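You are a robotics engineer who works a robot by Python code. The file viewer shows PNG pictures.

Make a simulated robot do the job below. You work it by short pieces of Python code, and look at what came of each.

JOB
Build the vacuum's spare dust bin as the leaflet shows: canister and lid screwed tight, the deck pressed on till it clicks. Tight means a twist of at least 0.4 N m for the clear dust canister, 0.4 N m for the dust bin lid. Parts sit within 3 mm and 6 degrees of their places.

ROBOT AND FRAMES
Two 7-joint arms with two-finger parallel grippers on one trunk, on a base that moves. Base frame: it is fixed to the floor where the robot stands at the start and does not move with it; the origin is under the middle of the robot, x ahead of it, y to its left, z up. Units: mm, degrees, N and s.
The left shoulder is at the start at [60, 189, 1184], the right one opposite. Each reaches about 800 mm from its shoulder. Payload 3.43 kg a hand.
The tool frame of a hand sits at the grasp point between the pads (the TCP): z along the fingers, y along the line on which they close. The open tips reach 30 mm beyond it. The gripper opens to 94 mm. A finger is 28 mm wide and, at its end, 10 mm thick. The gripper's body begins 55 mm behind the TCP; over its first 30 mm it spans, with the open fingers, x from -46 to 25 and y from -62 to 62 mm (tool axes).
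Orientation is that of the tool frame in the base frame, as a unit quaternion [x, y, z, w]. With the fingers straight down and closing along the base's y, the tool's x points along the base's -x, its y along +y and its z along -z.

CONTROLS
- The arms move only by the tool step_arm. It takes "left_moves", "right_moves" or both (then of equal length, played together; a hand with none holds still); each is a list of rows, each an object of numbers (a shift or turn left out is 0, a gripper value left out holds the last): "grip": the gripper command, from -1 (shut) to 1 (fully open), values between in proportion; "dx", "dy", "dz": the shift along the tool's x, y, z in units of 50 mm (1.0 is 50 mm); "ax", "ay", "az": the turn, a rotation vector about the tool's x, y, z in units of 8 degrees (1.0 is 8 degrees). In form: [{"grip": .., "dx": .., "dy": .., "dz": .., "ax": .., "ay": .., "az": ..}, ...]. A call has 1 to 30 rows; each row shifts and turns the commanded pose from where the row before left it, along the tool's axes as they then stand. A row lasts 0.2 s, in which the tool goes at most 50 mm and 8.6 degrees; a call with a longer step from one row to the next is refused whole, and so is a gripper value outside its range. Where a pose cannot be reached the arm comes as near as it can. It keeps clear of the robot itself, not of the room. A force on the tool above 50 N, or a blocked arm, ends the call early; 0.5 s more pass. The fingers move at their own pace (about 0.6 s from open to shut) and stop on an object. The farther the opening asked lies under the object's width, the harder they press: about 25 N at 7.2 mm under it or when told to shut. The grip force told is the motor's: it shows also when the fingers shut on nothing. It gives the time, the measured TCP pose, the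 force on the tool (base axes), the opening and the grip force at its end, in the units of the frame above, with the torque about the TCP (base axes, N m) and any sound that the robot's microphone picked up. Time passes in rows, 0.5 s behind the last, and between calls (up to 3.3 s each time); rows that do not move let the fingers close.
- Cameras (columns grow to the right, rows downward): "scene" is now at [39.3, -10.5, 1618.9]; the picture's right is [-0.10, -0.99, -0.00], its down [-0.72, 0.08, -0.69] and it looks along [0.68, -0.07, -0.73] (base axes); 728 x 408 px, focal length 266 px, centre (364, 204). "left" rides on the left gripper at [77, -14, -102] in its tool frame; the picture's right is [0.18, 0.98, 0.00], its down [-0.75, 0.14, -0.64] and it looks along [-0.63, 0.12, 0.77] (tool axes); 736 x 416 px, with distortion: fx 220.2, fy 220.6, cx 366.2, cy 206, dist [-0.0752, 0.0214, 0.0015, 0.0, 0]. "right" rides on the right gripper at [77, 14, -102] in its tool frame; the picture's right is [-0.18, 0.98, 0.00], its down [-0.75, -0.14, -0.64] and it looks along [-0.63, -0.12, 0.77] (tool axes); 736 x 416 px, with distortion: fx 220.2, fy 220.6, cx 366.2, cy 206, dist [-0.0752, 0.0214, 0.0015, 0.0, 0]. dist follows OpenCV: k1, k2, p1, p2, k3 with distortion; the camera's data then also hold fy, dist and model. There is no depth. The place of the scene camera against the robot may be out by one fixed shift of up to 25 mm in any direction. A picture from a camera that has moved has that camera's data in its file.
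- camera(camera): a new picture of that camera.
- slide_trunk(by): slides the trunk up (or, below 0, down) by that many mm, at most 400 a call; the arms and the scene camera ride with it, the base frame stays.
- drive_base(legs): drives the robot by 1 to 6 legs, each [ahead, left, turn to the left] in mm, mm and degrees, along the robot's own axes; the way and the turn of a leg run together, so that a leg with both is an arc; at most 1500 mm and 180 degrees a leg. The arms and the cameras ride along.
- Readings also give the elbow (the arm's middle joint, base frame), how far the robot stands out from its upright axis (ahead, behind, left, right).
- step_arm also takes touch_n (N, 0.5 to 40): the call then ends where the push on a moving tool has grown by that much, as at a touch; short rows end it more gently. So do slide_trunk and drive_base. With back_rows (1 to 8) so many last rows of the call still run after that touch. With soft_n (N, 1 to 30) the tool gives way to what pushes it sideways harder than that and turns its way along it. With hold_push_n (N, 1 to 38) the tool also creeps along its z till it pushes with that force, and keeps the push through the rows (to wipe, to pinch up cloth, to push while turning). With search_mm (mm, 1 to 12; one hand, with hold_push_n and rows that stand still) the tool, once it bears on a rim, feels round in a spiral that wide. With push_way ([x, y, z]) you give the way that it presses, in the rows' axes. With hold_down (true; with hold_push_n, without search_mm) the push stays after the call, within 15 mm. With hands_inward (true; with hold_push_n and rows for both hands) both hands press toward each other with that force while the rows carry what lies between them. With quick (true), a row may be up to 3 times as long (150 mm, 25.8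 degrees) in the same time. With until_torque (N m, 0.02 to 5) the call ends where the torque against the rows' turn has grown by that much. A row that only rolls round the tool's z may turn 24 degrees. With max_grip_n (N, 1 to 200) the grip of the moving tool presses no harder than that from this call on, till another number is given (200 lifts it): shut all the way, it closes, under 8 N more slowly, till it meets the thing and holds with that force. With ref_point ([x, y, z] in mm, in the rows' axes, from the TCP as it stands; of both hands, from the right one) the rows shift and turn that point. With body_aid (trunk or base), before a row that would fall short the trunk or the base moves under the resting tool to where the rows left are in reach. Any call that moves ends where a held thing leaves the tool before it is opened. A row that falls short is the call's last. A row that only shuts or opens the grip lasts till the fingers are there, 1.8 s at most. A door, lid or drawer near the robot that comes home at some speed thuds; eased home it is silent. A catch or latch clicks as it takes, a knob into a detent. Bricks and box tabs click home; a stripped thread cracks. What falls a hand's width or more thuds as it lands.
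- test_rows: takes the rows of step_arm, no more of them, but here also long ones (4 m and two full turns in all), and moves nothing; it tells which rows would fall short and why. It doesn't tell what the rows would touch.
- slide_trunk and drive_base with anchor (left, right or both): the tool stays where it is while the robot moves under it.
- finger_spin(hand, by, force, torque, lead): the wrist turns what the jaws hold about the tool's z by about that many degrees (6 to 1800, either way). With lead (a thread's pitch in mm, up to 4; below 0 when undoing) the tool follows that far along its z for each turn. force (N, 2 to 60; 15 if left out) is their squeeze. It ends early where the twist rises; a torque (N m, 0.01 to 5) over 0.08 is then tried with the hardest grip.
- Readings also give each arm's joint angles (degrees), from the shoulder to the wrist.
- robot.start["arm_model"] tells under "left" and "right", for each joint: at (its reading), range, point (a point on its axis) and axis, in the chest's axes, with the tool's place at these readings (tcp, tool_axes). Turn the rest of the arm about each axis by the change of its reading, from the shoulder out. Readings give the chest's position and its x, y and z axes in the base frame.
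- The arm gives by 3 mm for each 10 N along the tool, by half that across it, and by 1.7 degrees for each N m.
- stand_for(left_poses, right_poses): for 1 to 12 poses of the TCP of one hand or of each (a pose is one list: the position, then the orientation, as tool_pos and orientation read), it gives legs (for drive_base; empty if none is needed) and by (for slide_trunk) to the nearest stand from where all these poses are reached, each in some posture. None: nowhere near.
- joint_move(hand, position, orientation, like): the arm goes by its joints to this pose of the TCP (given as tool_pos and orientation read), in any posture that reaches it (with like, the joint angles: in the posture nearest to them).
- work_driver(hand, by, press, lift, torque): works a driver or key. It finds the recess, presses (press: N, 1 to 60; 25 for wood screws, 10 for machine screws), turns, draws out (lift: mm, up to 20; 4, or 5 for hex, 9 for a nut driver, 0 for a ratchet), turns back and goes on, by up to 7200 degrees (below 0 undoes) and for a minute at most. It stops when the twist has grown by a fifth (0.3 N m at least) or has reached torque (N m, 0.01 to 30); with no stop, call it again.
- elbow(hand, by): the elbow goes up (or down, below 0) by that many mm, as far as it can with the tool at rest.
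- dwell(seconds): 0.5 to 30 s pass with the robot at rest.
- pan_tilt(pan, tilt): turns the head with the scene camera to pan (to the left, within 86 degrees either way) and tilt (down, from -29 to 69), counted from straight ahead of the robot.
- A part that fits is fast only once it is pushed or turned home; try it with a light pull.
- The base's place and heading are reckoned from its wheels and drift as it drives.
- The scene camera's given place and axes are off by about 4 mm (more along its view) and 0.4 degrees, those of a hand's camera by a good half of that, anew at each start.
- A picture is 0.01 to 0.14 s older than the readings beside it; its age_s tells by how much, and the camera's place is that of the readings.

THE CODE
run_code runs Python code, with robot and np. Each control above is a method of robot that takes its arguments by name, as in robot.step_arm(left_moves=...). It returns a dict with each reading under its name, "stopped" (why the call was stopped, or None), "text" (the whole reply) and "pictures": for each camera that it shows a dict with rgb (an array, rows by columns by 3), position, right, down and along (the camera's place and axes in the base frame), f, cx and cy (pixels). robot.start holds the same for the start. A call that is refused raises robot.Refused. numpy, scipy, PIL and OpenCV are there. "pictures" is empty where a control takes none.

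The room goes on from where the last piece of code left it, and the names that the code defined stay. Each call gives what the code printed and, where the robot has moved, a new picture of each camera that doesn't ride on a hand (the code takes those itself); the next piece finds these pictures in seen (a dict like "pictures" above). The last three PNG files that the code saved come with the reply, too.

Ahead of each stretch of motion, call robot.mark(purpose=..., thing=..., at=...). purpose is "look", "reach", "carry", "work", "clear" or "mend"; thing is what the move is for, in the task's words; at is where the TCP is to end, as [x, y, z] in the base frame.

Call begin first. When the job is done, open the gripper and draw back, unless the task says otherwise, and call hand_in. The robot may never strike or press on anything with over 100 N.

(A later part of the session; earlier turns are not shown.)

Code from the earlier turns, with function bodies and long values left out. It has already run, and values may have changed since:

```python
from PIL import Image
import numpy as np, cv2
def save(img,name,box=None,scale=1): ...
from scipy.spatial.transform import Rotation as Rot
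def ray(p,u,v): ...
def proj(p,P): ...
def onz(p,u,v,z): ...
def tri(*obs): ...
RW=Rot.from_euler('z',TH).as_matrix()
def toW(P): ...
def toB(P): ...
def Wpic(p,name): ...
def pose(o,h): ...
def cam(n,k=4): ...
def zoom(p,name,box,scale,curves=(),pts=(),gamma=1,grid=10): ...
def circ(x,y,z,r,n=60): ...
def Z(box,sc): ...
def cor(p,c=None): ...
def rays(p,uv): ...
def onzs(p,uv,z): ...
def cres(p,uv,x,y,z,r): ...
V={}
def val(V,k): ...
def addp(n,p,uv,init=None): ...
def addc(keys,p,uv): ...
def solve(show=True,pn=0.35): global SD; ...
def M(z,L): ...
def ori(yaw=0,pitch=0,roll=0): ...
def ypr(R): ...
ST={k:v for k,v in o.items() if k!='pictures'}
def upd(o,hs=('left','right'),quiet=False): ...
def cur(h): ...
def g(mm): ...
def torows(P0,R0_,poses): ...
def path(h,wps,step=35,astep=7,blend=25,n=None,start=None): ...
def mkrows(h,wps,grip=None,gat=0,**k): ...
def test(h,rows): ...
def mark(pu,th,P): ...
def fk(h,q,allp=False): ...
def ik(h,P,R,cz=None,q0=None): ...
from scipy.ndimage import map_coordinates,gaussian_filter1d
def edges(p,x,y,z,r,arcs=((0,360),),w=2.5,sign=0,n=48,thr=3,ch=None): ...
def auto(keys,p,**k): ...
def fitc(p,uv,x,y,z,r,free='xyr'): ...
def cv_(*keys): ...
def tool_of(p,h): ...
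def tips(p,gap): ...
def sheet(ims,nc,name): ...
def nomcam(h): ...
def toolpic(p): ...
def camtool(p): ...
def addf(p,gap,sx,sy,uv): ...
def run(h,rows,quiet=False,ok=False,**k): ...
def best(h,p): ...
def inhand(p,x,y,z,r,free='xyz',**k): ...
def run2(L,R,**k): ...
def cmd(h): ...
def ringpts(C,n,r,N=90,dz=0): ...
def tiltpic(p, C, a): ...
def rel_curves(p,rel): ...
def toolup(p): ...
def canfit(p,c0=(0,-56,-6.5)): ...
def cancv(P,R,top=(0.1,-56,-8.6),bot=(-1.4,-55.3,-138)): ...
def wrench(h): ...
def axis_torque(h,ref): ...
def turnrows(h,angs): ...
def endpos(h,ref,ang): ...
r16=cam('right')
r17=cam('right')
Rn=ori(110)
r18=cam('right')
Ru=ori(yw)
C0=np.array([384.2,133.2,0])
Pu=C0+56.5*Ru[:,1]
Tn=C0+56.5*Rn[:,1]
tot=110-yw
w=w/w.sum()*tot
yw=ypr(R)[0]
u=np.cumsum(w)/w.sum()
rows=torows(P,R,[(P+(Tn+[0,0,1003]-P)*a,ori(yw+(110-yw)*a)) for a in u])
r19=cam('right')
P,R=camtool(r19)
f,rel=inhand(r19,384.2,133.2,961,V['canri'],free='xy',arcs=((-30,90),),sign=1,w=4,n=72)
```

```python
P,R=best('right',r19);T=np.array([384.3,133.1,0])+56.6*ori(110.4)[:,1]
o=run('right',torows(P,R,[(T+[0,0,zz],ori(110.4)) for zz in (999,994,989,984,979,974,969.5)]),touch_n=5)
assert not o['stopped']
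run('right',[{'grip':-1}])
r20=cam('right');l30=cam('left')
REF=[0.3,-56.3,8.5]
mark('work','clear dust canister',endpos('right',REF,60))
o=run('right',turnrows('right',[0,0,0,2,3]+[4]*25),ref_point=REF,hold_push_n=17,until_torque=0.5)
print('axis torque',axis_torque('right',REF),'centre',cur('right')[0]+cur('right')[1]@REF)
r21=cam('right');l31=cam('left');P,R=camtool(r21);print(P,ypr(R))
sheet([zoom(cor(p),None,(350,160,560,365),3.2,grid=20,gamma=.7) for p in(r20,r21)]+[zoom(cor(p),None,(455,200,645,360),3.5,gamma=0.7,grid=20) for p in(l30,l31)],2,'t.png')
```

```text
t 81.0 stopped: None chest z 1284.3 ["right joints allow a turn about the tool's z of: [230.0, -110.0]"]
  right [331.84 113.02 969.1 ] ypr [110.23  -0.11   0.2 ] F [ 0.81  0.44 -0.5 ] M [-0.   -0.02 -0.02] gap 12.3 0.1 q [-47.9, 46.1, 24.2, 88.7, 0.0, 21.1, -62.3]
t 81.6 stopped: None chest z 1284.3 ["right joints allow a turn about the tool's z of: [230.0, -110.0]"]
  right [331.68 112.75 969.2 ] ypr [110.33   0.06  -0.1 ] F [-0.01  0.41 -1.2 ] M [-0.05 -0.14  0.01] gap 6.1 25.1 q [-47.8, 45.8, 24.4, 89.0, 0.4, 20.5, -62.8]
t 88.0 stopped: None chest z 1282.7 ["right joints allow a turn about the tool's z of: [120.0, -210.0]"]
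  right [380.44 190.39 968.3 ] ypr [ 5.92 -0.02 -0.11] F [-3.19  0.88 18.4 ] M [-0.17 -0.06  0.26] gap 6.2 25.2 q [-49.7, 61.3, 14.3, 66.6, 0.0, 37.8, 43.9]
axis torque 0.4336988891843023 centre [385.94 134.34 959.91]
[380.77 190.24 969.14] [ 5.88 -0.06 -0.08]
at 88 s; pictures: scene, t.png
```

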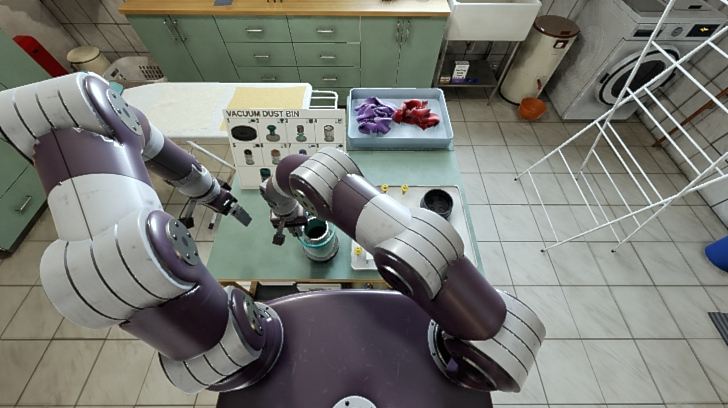

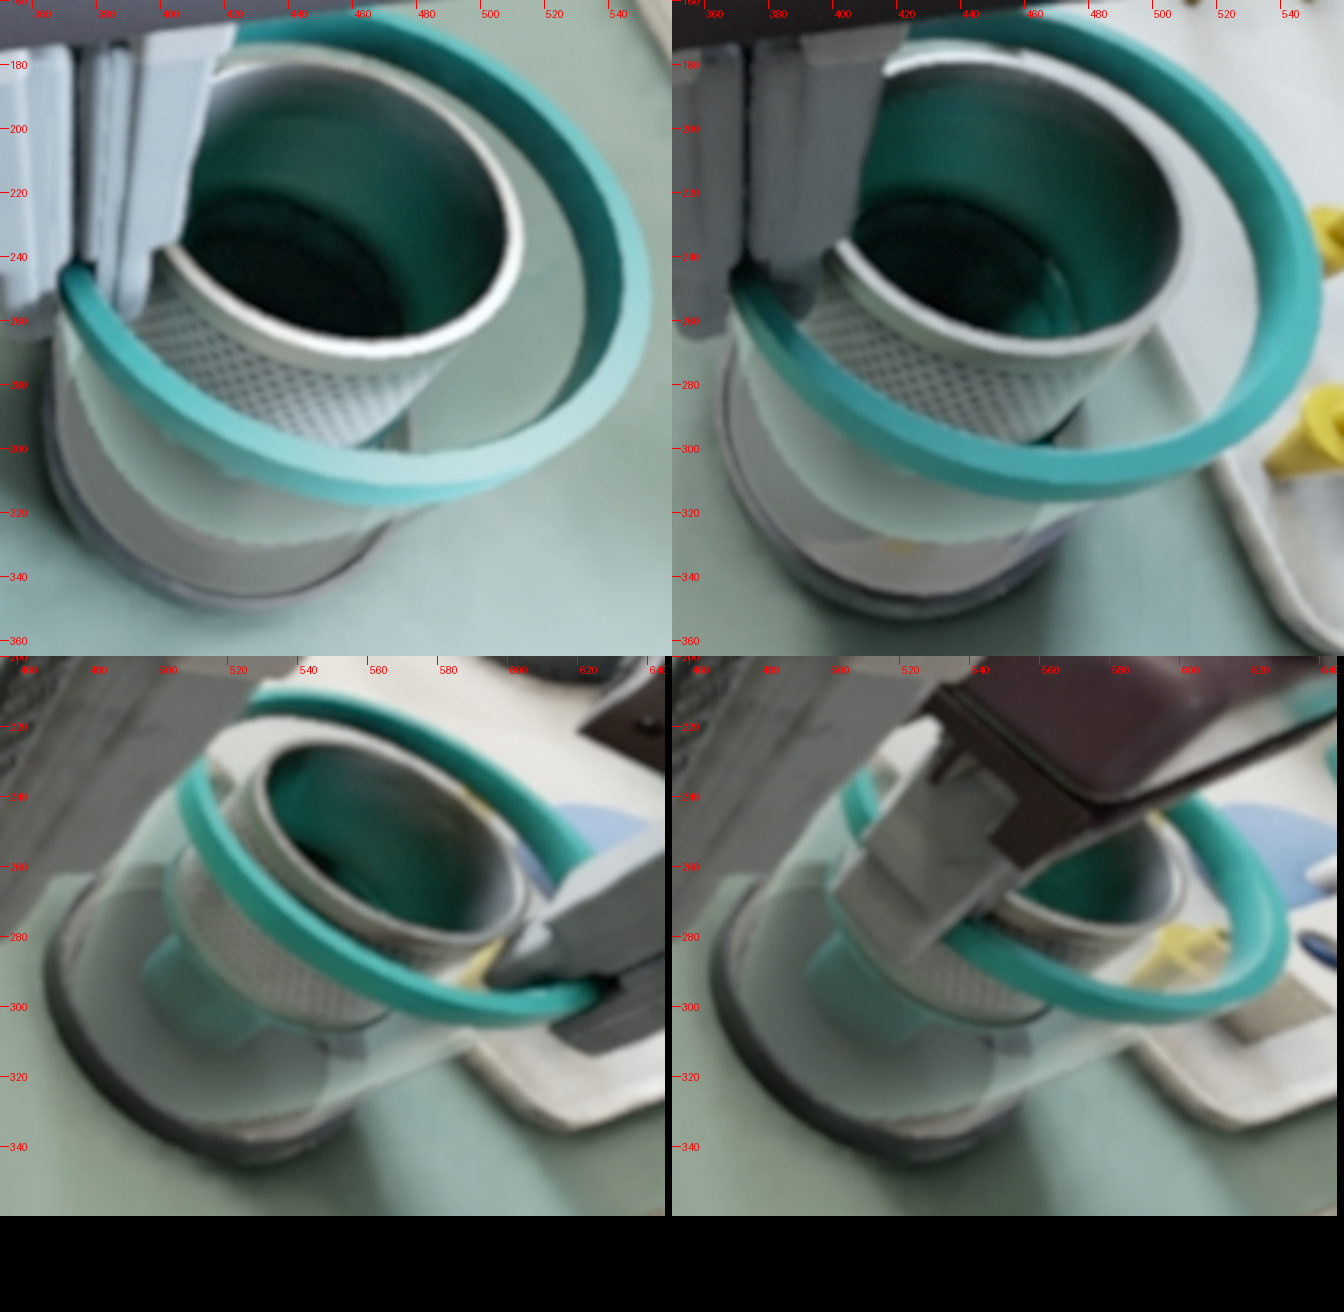

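```python
mark('work','clear dust canister',endpos('right',REF,10))
o=run('right',turnrows('right',[0]*5+[1.5]*7+[0,0,0]),ref_point=REF,hold_push_n=27,until_torque=0.25)
print('axis torque',axis_torque('right',REF),'centre',cur('right')[0]+cur('right')[1]@REF,np.array(o.get('right_mean force',[0,0,0]))@RW)
r22=cam('right');l32=cam('left');P,R=camtool(r22);print(P,ypr(R))
sheet([zoom(cor(p),None,(380,230,500,330),6,grid=20,gamma=.7) for p in(r21,r22)]+[zoom(cor(p),None,(490,235,610,335),6,gamma=0.7,grid=20) for p in(l31,l32)],2,'t.png')
```

```text
t 91.2 stopped: None chest z 1284.3 ["right joints allow a turn about the tool's z of: [110.0, -220.0]"]
  right [389.97 192.45 968.7 ] ypr [-4.69  0.13  0.22] F [-3.91  1.34 26.7 ] M [-0.2   0.04  0.24] gap 6.2 25.7 q [-48.8, 63.0, 13.3, 64.3, 0.2, 39.2, 53.3]
axis torque 0.4654965776593458 centre [385.09 136.39 959.98] [-4.33  2.61 26.95]
[390.77 192.19 970.58] [-4.78  0.17  0.22]
at 91 s; pictures: scene, t.png
```

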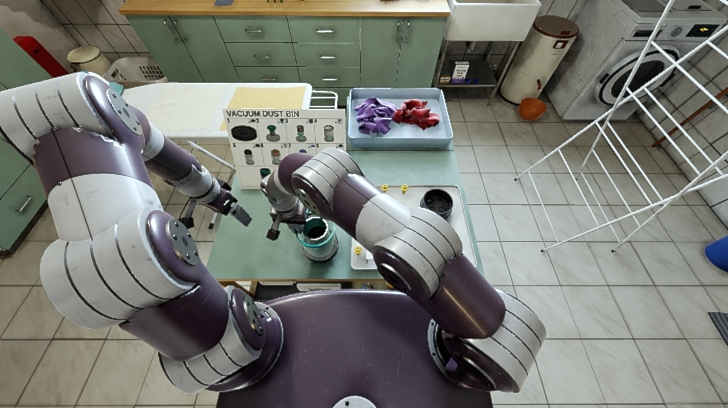

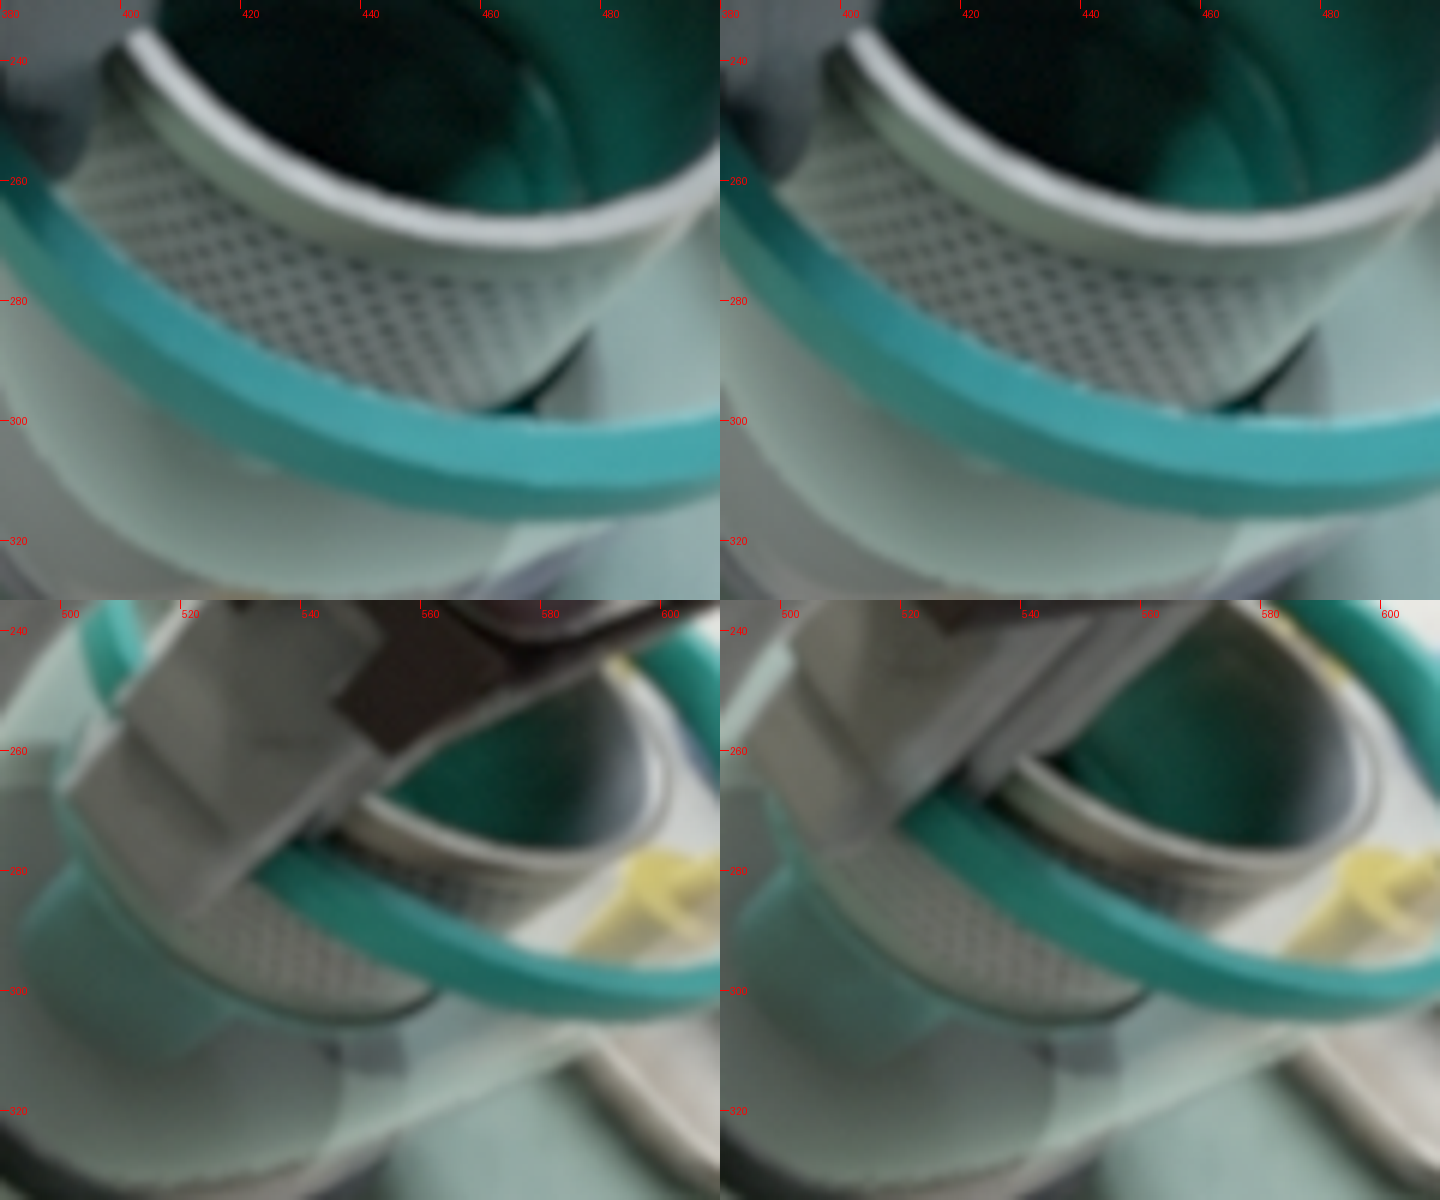

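```python
def unwrap(p,c,ztop,r=38.3,a=(135,215),dz=(-8,-34)):
    q=cor(p);A=np.radians(np.arange(a[0],a[1],.25));Zs=ztop+np.arange(dz[0],dz[1],-.25)
    AA,ZZ=np.meshgrid(A,Zs);uv=proj(q,np.stack([c[0]+r*np.cos(AA).ravel(),c[1]+r*np.sin(AA).ravel(),ZZ.ravel()],1))
    return map_coordinates(p['rgb'].astype(float).mean(2),[uv[:,1]-.5,uv[:,0]-.5],order=3).reshape(AA.shape),np.degrees(A)
from scipy.ndimage import gaussian_filter
U=[]
for p in(r16,r17,r20,r21,r22):
    t=toolup(p);uv=edges(t,0,-56.3,-8,35.2,arcs=((115,260),),sign=1,w=4,n=72);f=fitc(t,uv,0,-56.3,-8,35.2,'xy')
    im,A=unwrap(t,f[0],-8,a=(110,175),dz=(-8,-40));h=im-gaussian_filter(im,10);pr=h.mean(0)
    Ns=np.arange(36,70);sp=[(pr*np.hanning(len(pr))*np.exp(-1j*n*np.radians(A-140))).sum() for n in Ns];k=np.argmax(np.abs(sp))
    print(f,'N',Ns[k],'phase deg of turn',np.degrees(np.angle(sp[k]))/Ns[k],'period',360/Ns[k],abs(sp[k]))
    U.append(np.clip(128+5*h,0,255).astype(np.uint8))
Image.fromarray(np.vstack(U)).resize((780,1280)).save('t.png')
```

```text
(array([ -2.1 , -53.87,  -8.  ,  35.2 ]), 0.16, 19) N 47 phase deg of turn -0.5403829929425145 period 7.659574468085107 42.53952464158969
(array([ -2.36, -54.31,  -8.  ,  35.2 ]), 0.12, 15) N 52 phase deg of turn 2.2404974727777645 period 6.923076923076923 47.481752313108196
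(array([ -1.62, -54.31,  -8.  ,  35.2 ]), 0.09, 26) N 38 phase deg of turn 3.418036059134121 period 9.473684210526315 45.61866400454395
(array([ -1.45, -54.5 ,  -8.  ,  35.2 ]), 0.21, 29) N 64 phase deg of turn 1.3653953373088854 period 5.625 31.176203904208133
(array([ -1.28, -54.75,  -8.  ,  35.2 ]), 0.35, 29) N 60 phase deg of turn 1.0329710786121387 period 6.0 43.40543068101787
at 91 s; pictures: t.png
```

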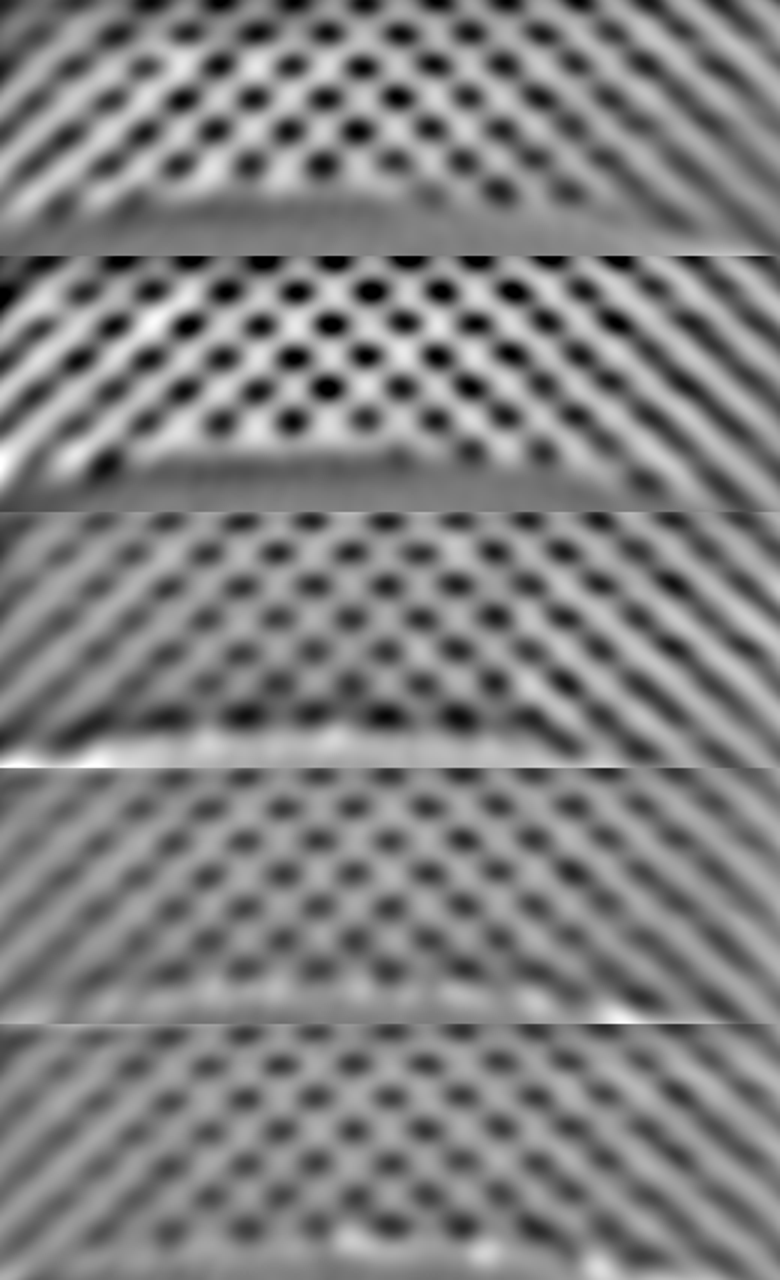

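```python
C0=np.array([385.4,135.8,0]);Rh=ori(-35,34);fw=np.array([np.cos(np.radians(-35)),np.sin(np.radians(-35)),0])
q=None
for P in((310,335,900),C0-135*fw+[0,0,878],C0-92*fw+[0,0,872],C0-74*fw+[0,0,862]):
    q,e=ik('left',np.array(P),Rh,q0=q);print(q,e,(fk('left',q,True)[2][[3,5]]+[0,0,1284]).round(0).tolist())
rows=mkrows('left',[((310,335,900),Rh),(C0-135*fw+[0,0,878],Rh),(C0-92*fw+[0,0,872],Rh)],step=30,blend=20,grip=g(74))
t=test('left',rows)
if t.startswith('every'):
    mark('reach','dust bin base',C0-74*fw+[0,0,862])
    o=run('left',rows);upd(o,('right',))
    l33=cam('left');r23=cam('right');print(camtool(l33)[0],ypr(camtool(l33)[1]))
    bs=[circ(*C0[:2],V['rimz'],V['rimro'],120),circ(*C0[:2],V['tabz'],V['rimro'],120)]
    zoom(cor(l33),'l.png',(220,130,520,340),5,grid=20,gamma=.7,curves=bs)
    zoom(cor(r23),'r.png',(0,0,736,416),2,grid=50,gamma=.8)
```

```text
[  53.   22.   94.   55.   78.   35. -164.] 0.0 [[171.0, 338.0, 1331.0], [217.0, 400.0, 1069.0]]
[  37.   24.   94.   67.   98.   33. -171.] 38.3 [[209.0, 302.0, 1324.0], [218.0, 309.0, 1052.0]]
[  24.   26.   94.   64.  111.   33. -171.] 31.4 [[232.0, 266.0, 1318.0], [247.0, 273.0, 1046.0]]
[  20.   29.   94.   59.  116.   33. -171.] 28.1 [[238.0, 254.0, 1308.0], [262.0, 263.0, 1036.0]]
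TEST left hand would fall short: row 8, 9, 10, 11 (row 8: joint 3, 7 at its end (1 is at the shoulder); short by 10.0 mm and 0.0 degrees; another posture of the arm reaches the last pose; with body_aid the robot looks for a place from which the rows are in reach)
at 91 s; pictures: scene
```

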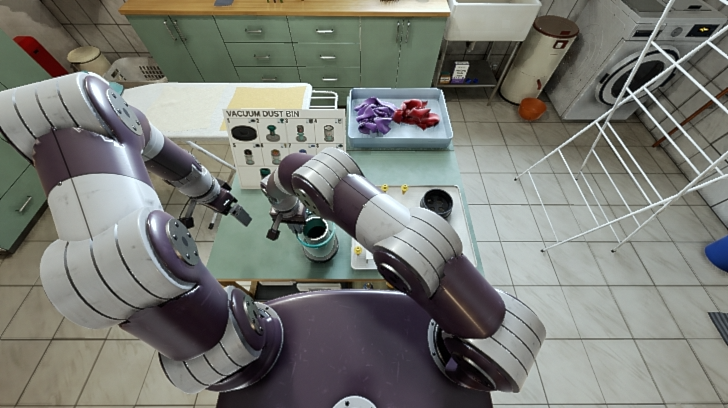

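```python
def tilt(dr,ang,yaw):
    d=np.radians(dr);return Rot.from_rotvec(np.radians(ang)*np.array([np.sin(d),-np.cos(d),0])).as_matrix()@ori(yaw)
def az(P): return np.degrees(np.arctan2(P[1]-190,P[0]-60))
def sim(h,wps,**k):
    p,R,out=path(h,wps,**k);q=None
    for t in out:
        q,e=ik(h,t[0],t[1],q0=q);print(t[0].round(0),q,e,(fk(h,q,True)[2][[3,5]]+[0,0,ST['chest position'][2]]).round(0).tolist())
W1,W2=(380,350,1020),(345,325,925)
wps=[(W1,tilt(az(W1),8,-27)),(W2,tilt(az(W2),24,-30)),(C0-138*fw+[0,0,880],Rh),(C0-92*fw+[0,0,872],Rh)]
sim('left',wps,step=30,blend=14)
rows=mkrows('left',wps,step=30,blend=14,grip=g(74));t=test('left',rows)
```

```text
[ 385.  354. 1044.] [ 28.  21.  38.  98.   9.  18. -63.] 0.0 [[245.0, 288.0, 1485.0], [367.0, 353.0, 1250.0]]
[ 378.  349. 1015.] [ 27.  22.  42. 100.   1.   7. -55.] 0.0 [[252.0, 288.0, 1470.0], [349.0, 337.0, 1220.0]]
[368. 342. 988.] [ 26.  23.  47. 101.   0.  -5. -55.] 0.0 [[259.0, 287.0, 1453.0], [328.0, 320.0, 1191.0]]
[358. 334. 960.] [ 26.  26.  53. 101.   0. -17. -55.] 0.0 [[267.0, 291.0, 1424.0], [299.0, 306.0, 1153.0]]
[348. 327. 934.] [ 26.  29.  58.  99.  -0. -29. -55.] 0.0 [[272.0, 293.0, 1397.0], [278.0, 296.0, 1125.0]]
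[334. 308. 918.] [ 27.  32.  61.  99.  -9. -35. -50.] 0.0 [[273.0, 298.0, 1377.0], [254.0, 288.0, 1105.0]]
[318. 285. 909.] [ 29.  34.  62. 100. -19. -39. -44.] 0.0 [[271.0, 307.0, 1365.0], [236.0, 287.0, 1096.0]]
[303. 261. 899.] [ 32.  38.  63. 100. -28. -43. -40.] 0.0 [[268.0, 320.0, 1346.0], [214.0, 286.0, 1081.0]]
[287. 237. 889.] [ 35.  42.  64.  99. -37. -47. -38.] 0.0 [[263.0, 332.0, 1326.0], [195.0, 284.0, 1066.0]]
[278. 215. 880.] [ 36.  46.  65.  97. -43. -50. -36.] 0.0 [[261.0, 336.0, 1306.0], [183.0, 279.0, 1051.0]]
[298. 197. 875.] [ 27.  47.  64.  95. -39. -51. -30.] 0.0 [[283.0, 303.0, 1304.0], [206.0, 264.0, 1046.0]]
[310. 189. 872.] [ 23.  48.  63.  94. -37. -51. -27.] 0.0 [[292.0, 288.0, 1302.0], [216.0, 256.0, 1042.0]]
TEST every row is in reach
at 91 s; pictures: scene
```

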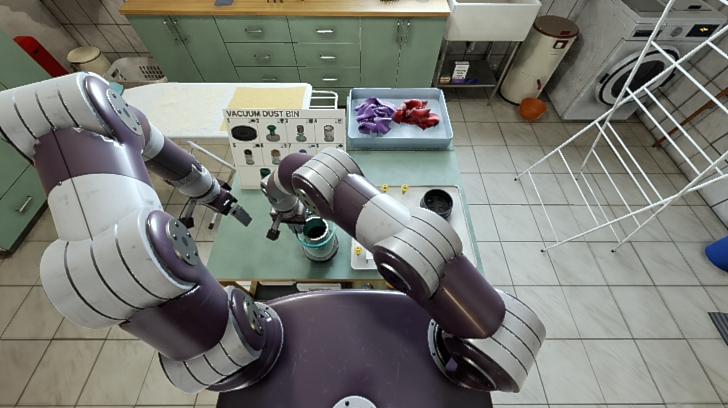

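```python
mark('reach','dust bin base',C0-74*fw+[0,0,862])
o=run('left',rows);upd(o,('right',))
l33=cam('left');r23=cam('right');print(camtool(l33)[0],ypr(camtool(l33)[1]))
bs=[circ(*C0[:2],V['rimz'],V['rimro'],120),circ(*C0[:2],V['tabz'],V['rimro'],120)]
zoom(cor(l33),'l.png',(220,130,520,340),5,grid=20,gamma=.7,curves=bs)
zoom(cor(r23),'r.png',(0,0,736,416),2,grid=50,gamma=.8)
```

```text
t 94.5 stopped: None chest z 1283.9 ["left joints allow a turn about the tool's z of: [150.0, -200.0]"]
  left [311.23 189.49 869.7 ] ypr [-35.05  34.07  -0.06] F [-0.74  0.36 -0.3 ] M [ 0.03 -0.02  0.01] gap 73.9 0.1 q [22.8, 50.7, 59.2, 96.4, -36.9, -52.4, -28.3]
t 94.5 stopped: None chest z 1283.9 ["left joints allow a turn about the tool's z of: [150.0, -200.0]"]
  right [390.41 192.56 968.7 ] ypr [-4.92  0.01  0.23] F [-3.29  0.39 27.2 ] M [-0.2  -0.06  0.14] gap 6.2 25.2 q [-48.8, 63.1, 13.2, 64.2, 0.2, 39.3, 53.6]
[309.89 191.87 871.11] [-35.11  34.19  -0.18]
at 95 s; pictures: scene, l.png, r.png
```

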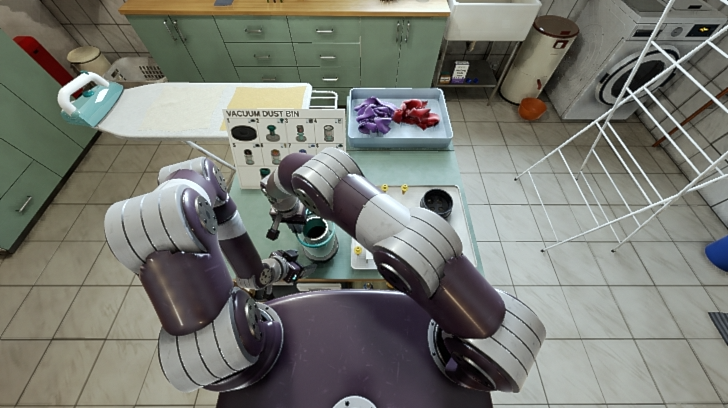

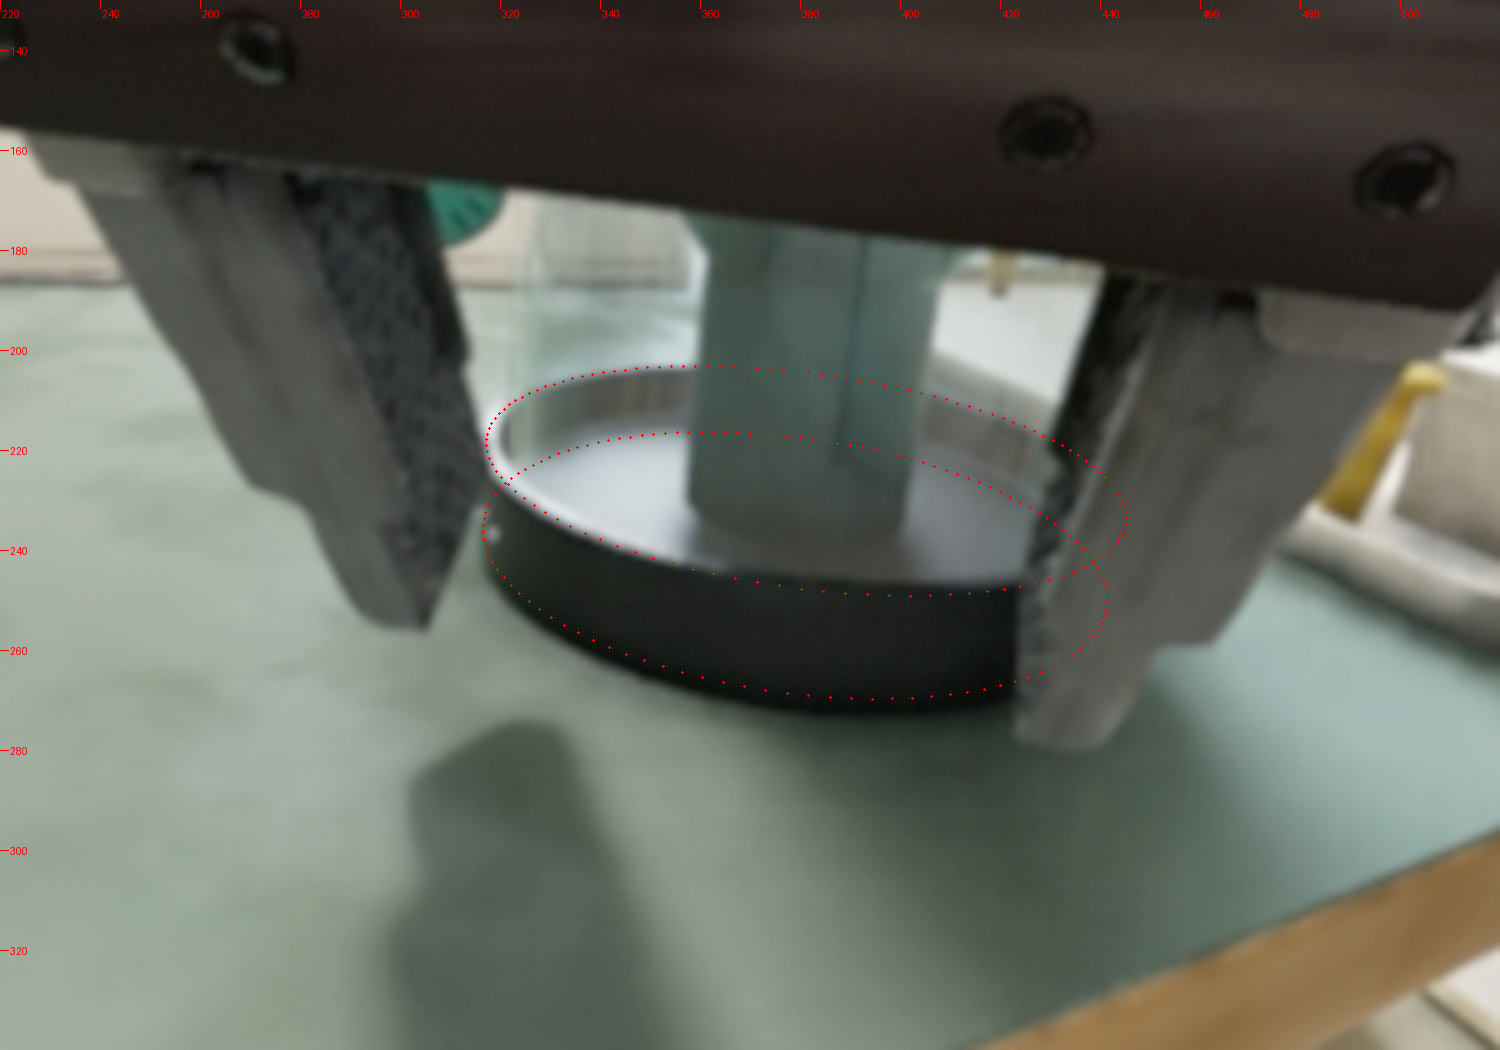

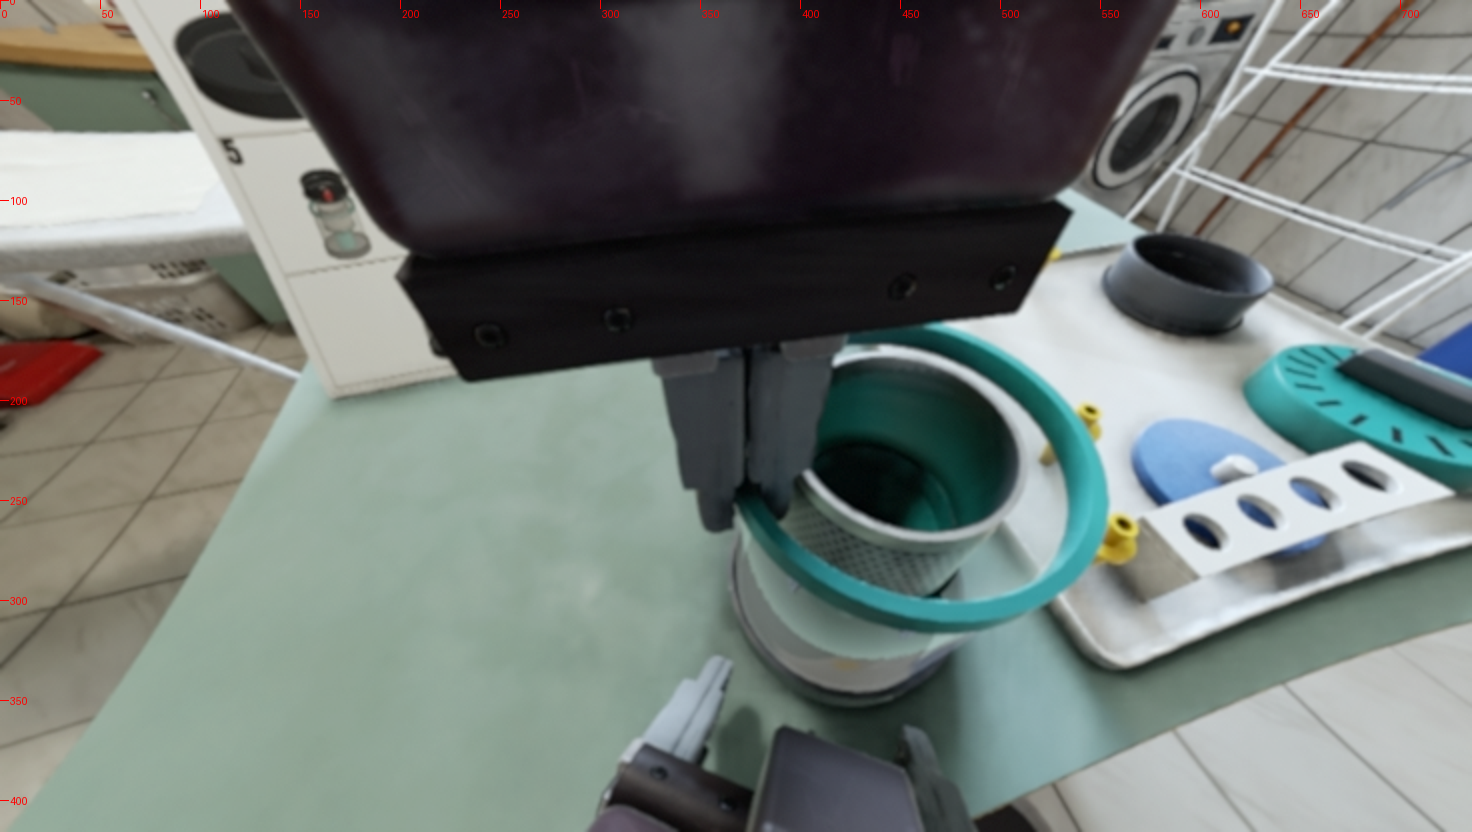

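```python
P,R=best('left',l33)
cn=[P+R@[-14,s*38.3,30] for s in(1,-1)];print('corners',cn)
Pr,Rr_=camtool(r23)
fb,_=inhand(r23,385.4,135.8,842,60.3,free='xy',arcs=((70,200),),sign=1,w=2.5,n=72,thr=1.5)
z=Z((220,130),5)
print(fitc(l33,M(z,[(484,440),(500,402),(560,378),(650,366),(500,480),(560,522),(650,557),(750,576),(850,585),(950,586),(1010,581)]),385,136,842,63.2,'xyz'))
zoom(cor(r23),'r.png',(320,270,500,400),8,grid=20,gamma=.7,pts=cn,curves=[circ(*fb[:3],63)])
```

```text
corners [array([355.83, 205.61, 853.36]), array([311.73, 142.98, 853.49])]
fit (array([384.31, 136.67, 842.  ,  60.3 ]), 0.11, 9) in tool [  0.62 -56.79 127.22]
(array([389.78, 135.67, 840.99,  63.2 ]), 0.41, 11)
at 95 s; pictures: r.png
```

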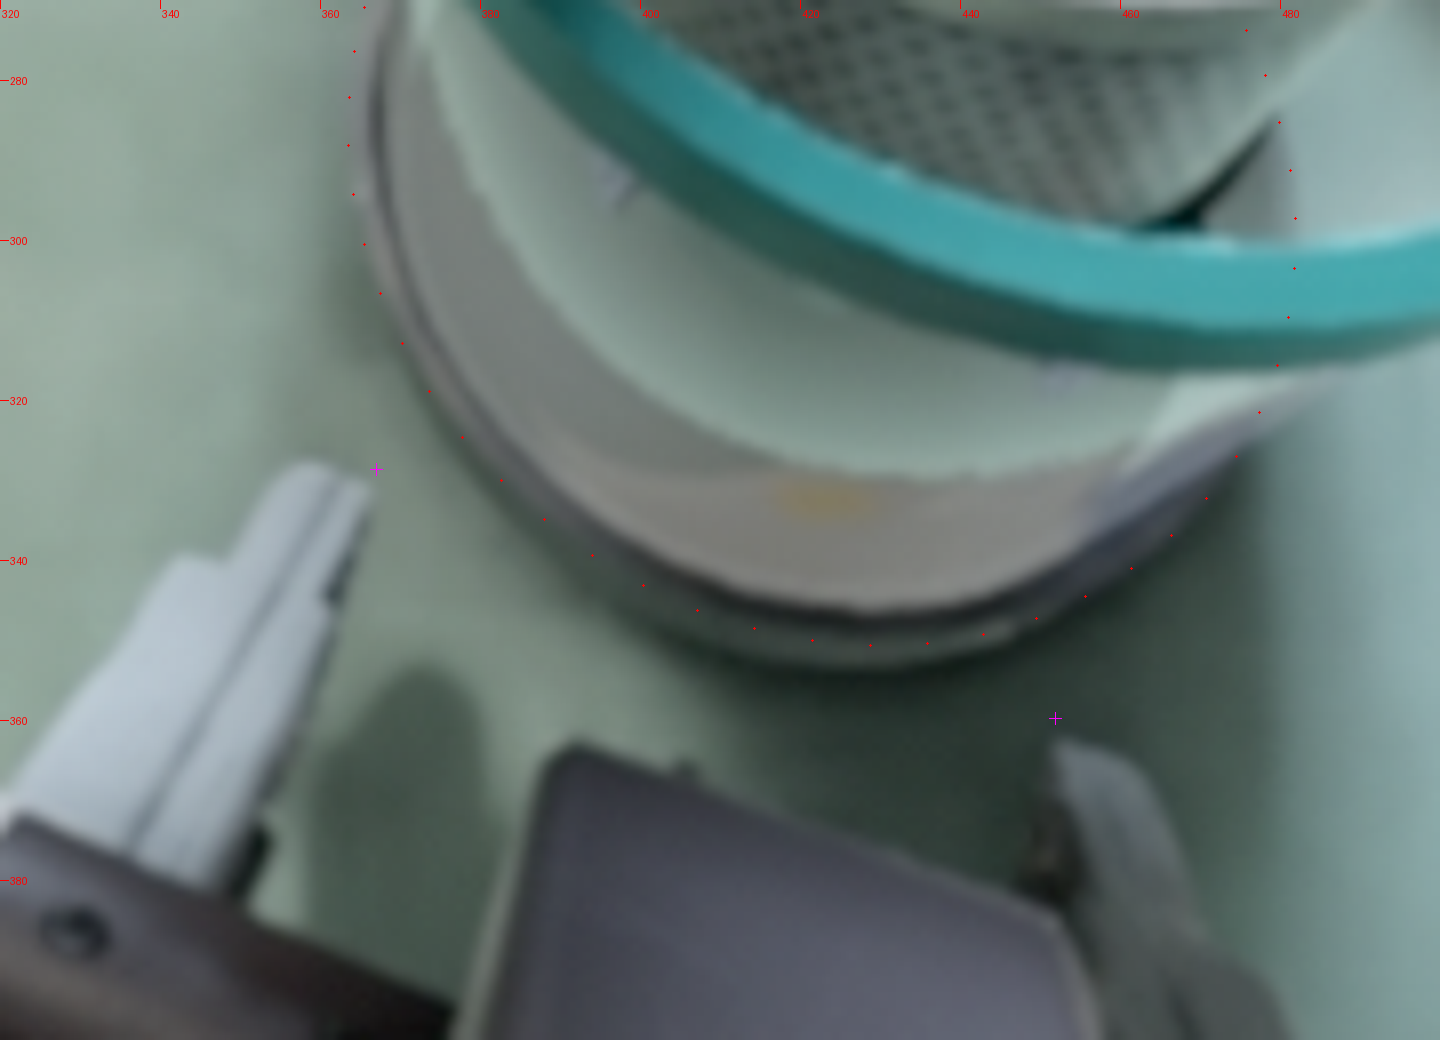

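```python
z=Z((320,270),8);q=cor(r23)
c1,c2=onz(q,*z(373,488),853.4),onz(q,*z(1057,737),853.4);mid=(c1+c2)/2;lf=np.array([-fw[1],fw[0],0])
d=np.r_[fb[:2],853.4]-mid;print(c1,c2,'fwd',d@fw,'lat',d@lf)
Pc=camtool(l33)[0];d2=np.array([389.8,135.7,0])-Pc;print('left cam: fwd',d2@fw-28.4,'lat',d2@lf)
T=P+fw*(d@fw-45.5)+lf*((d@lf+d2@lf)/2);T[2]=865.5
o=run('left',mkrows('left',[(T,Rh)],step=5,start=(P,R)),touch_n=3)
r24=cam('right');l34=cam('left');print(camtool(l34)[0])
zoom(cor(r24),'r.png',(340,270,500,380),8,grid=20,gamma=.6)
zoom(cor(l34),'l.png',(270,170,480,310),6,grid=20,gamma=.7)
```

```text
[354.03 206.54 853.4 ] [310.18 143.6  853.4 ] fwd 64.7879256017899 lat -1.5084245210661351
left cam: fwd 69.27858078029604 lat -0.1793867476305875
t 96.2 stopped: None chest z 1283.9 ["left joints allow a turn about the tool's z of: [160.0, -200.0]"]
  left [326.2  177.71 865.7 ] ypr [-35.12  33.92   0.17] F [-2.55  0.03 -0.2 ] M [ 0.03  0.03 -0.07] gap 74.0 0.6 q [17.0, 51.7, 58.1, 94.8, -33.7, -52.2, -24.6]
[325.48 178.21 865.31]
at 96 s; pictures: scene, r.png, l.png
```

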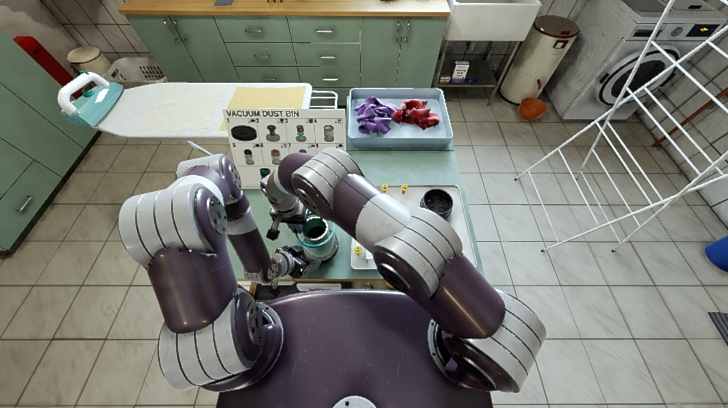

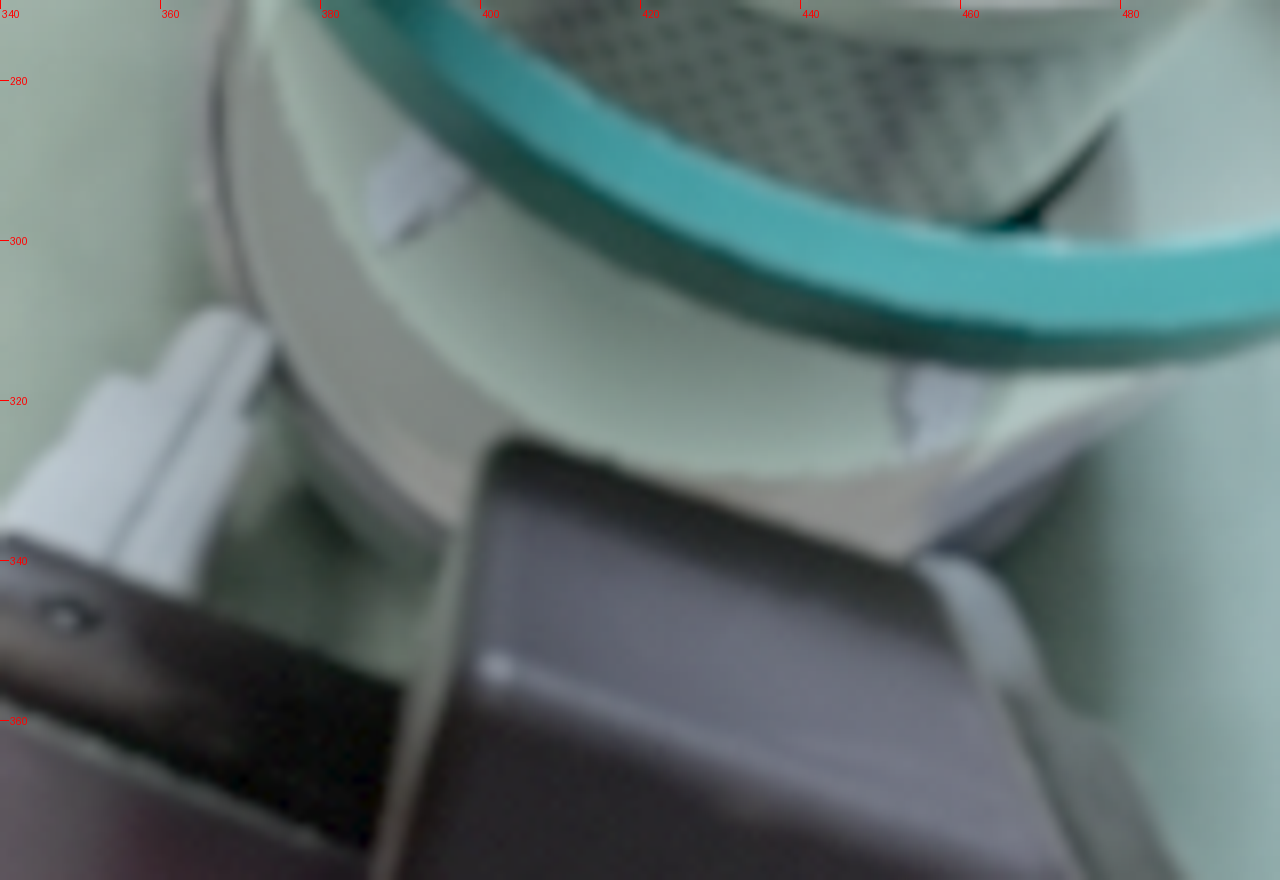

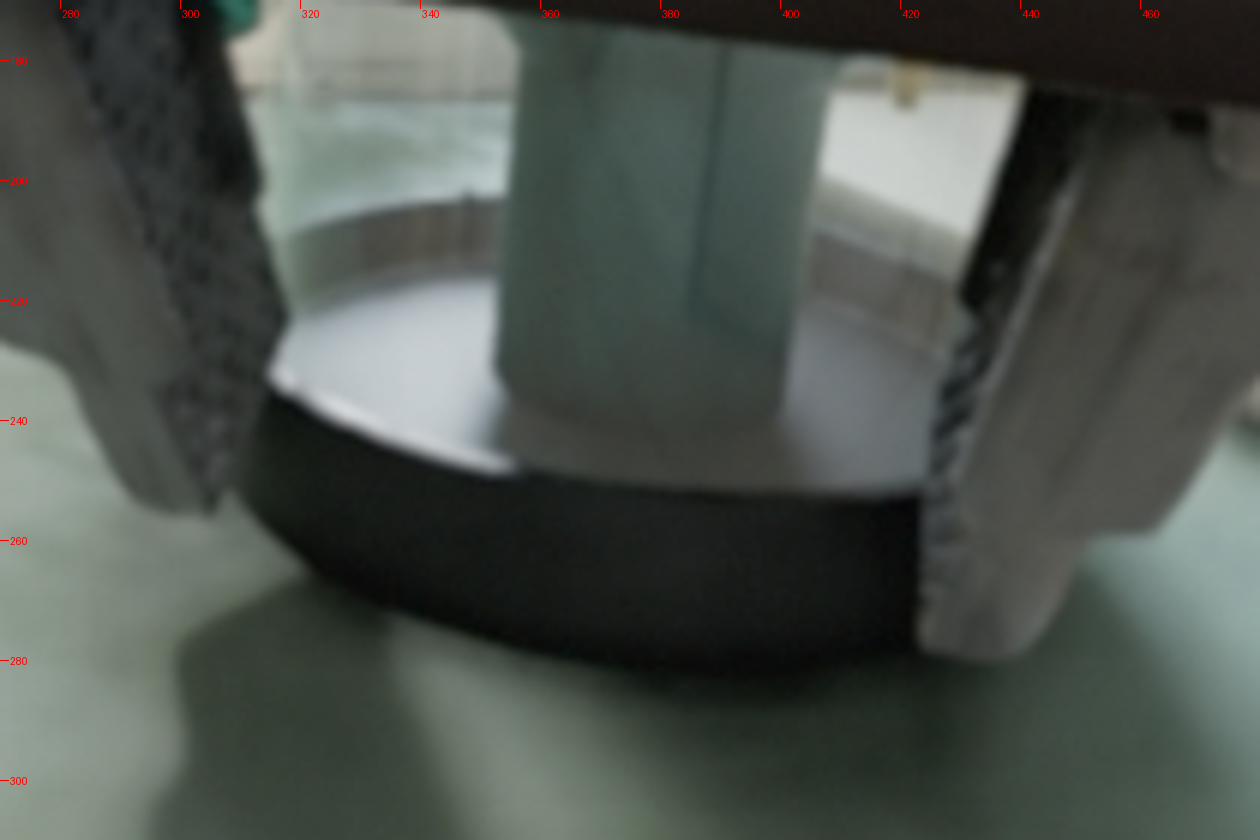

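```python
mark('work','dust bin base',(326,178,861))
def shift(h,*ds):
    R=cur(h)[1];return [dict(zip(('dx','dy','dz'),map(float,R.T@np.array(d,float)/50))) for d in ds]
def rep(o,h):
    F=np.array(o.get(h+'_mean force',o[h+'_contact_force']))@RW;print(h,'fwd/left/up',np.round([F@fw,F@lf,F[2]],1))
o=run('left',shift('left',[0,0,-2.5],[0,0,-2],[0,0,-2]+.5*fw)+[{},{}]);rep(o,'left');rep(o,'right')
l35=cam('left');print(camtool(l35)[0]);zoom(cor(l35),'l.png',(270,170,480,310),6,grid=20,gamma=.6)
```

```text
t 97.3 stopped: None chest z 1284.1 ["left joints allow a turn about the tool's z of: [160.0, -200.0]"]
  left [325.55 178.47 862.8 ] ypr [-34.85  34.39  -0.43] F [-2.62  2.09 12.7 ] M [-0.37 -0.   -0.1 ] gap 73.9 0.0 q [17.7, 52.8, 57.9, 93.8, -34.9, -52.3, -24.3]
left fwd/left/up [-2.8 -0.4 12.6]
right fwd/left/up [-1.1  0.6 26. ]
[326.36 177.79 861.98]
at 97 s; pictures: scene, l.png
```

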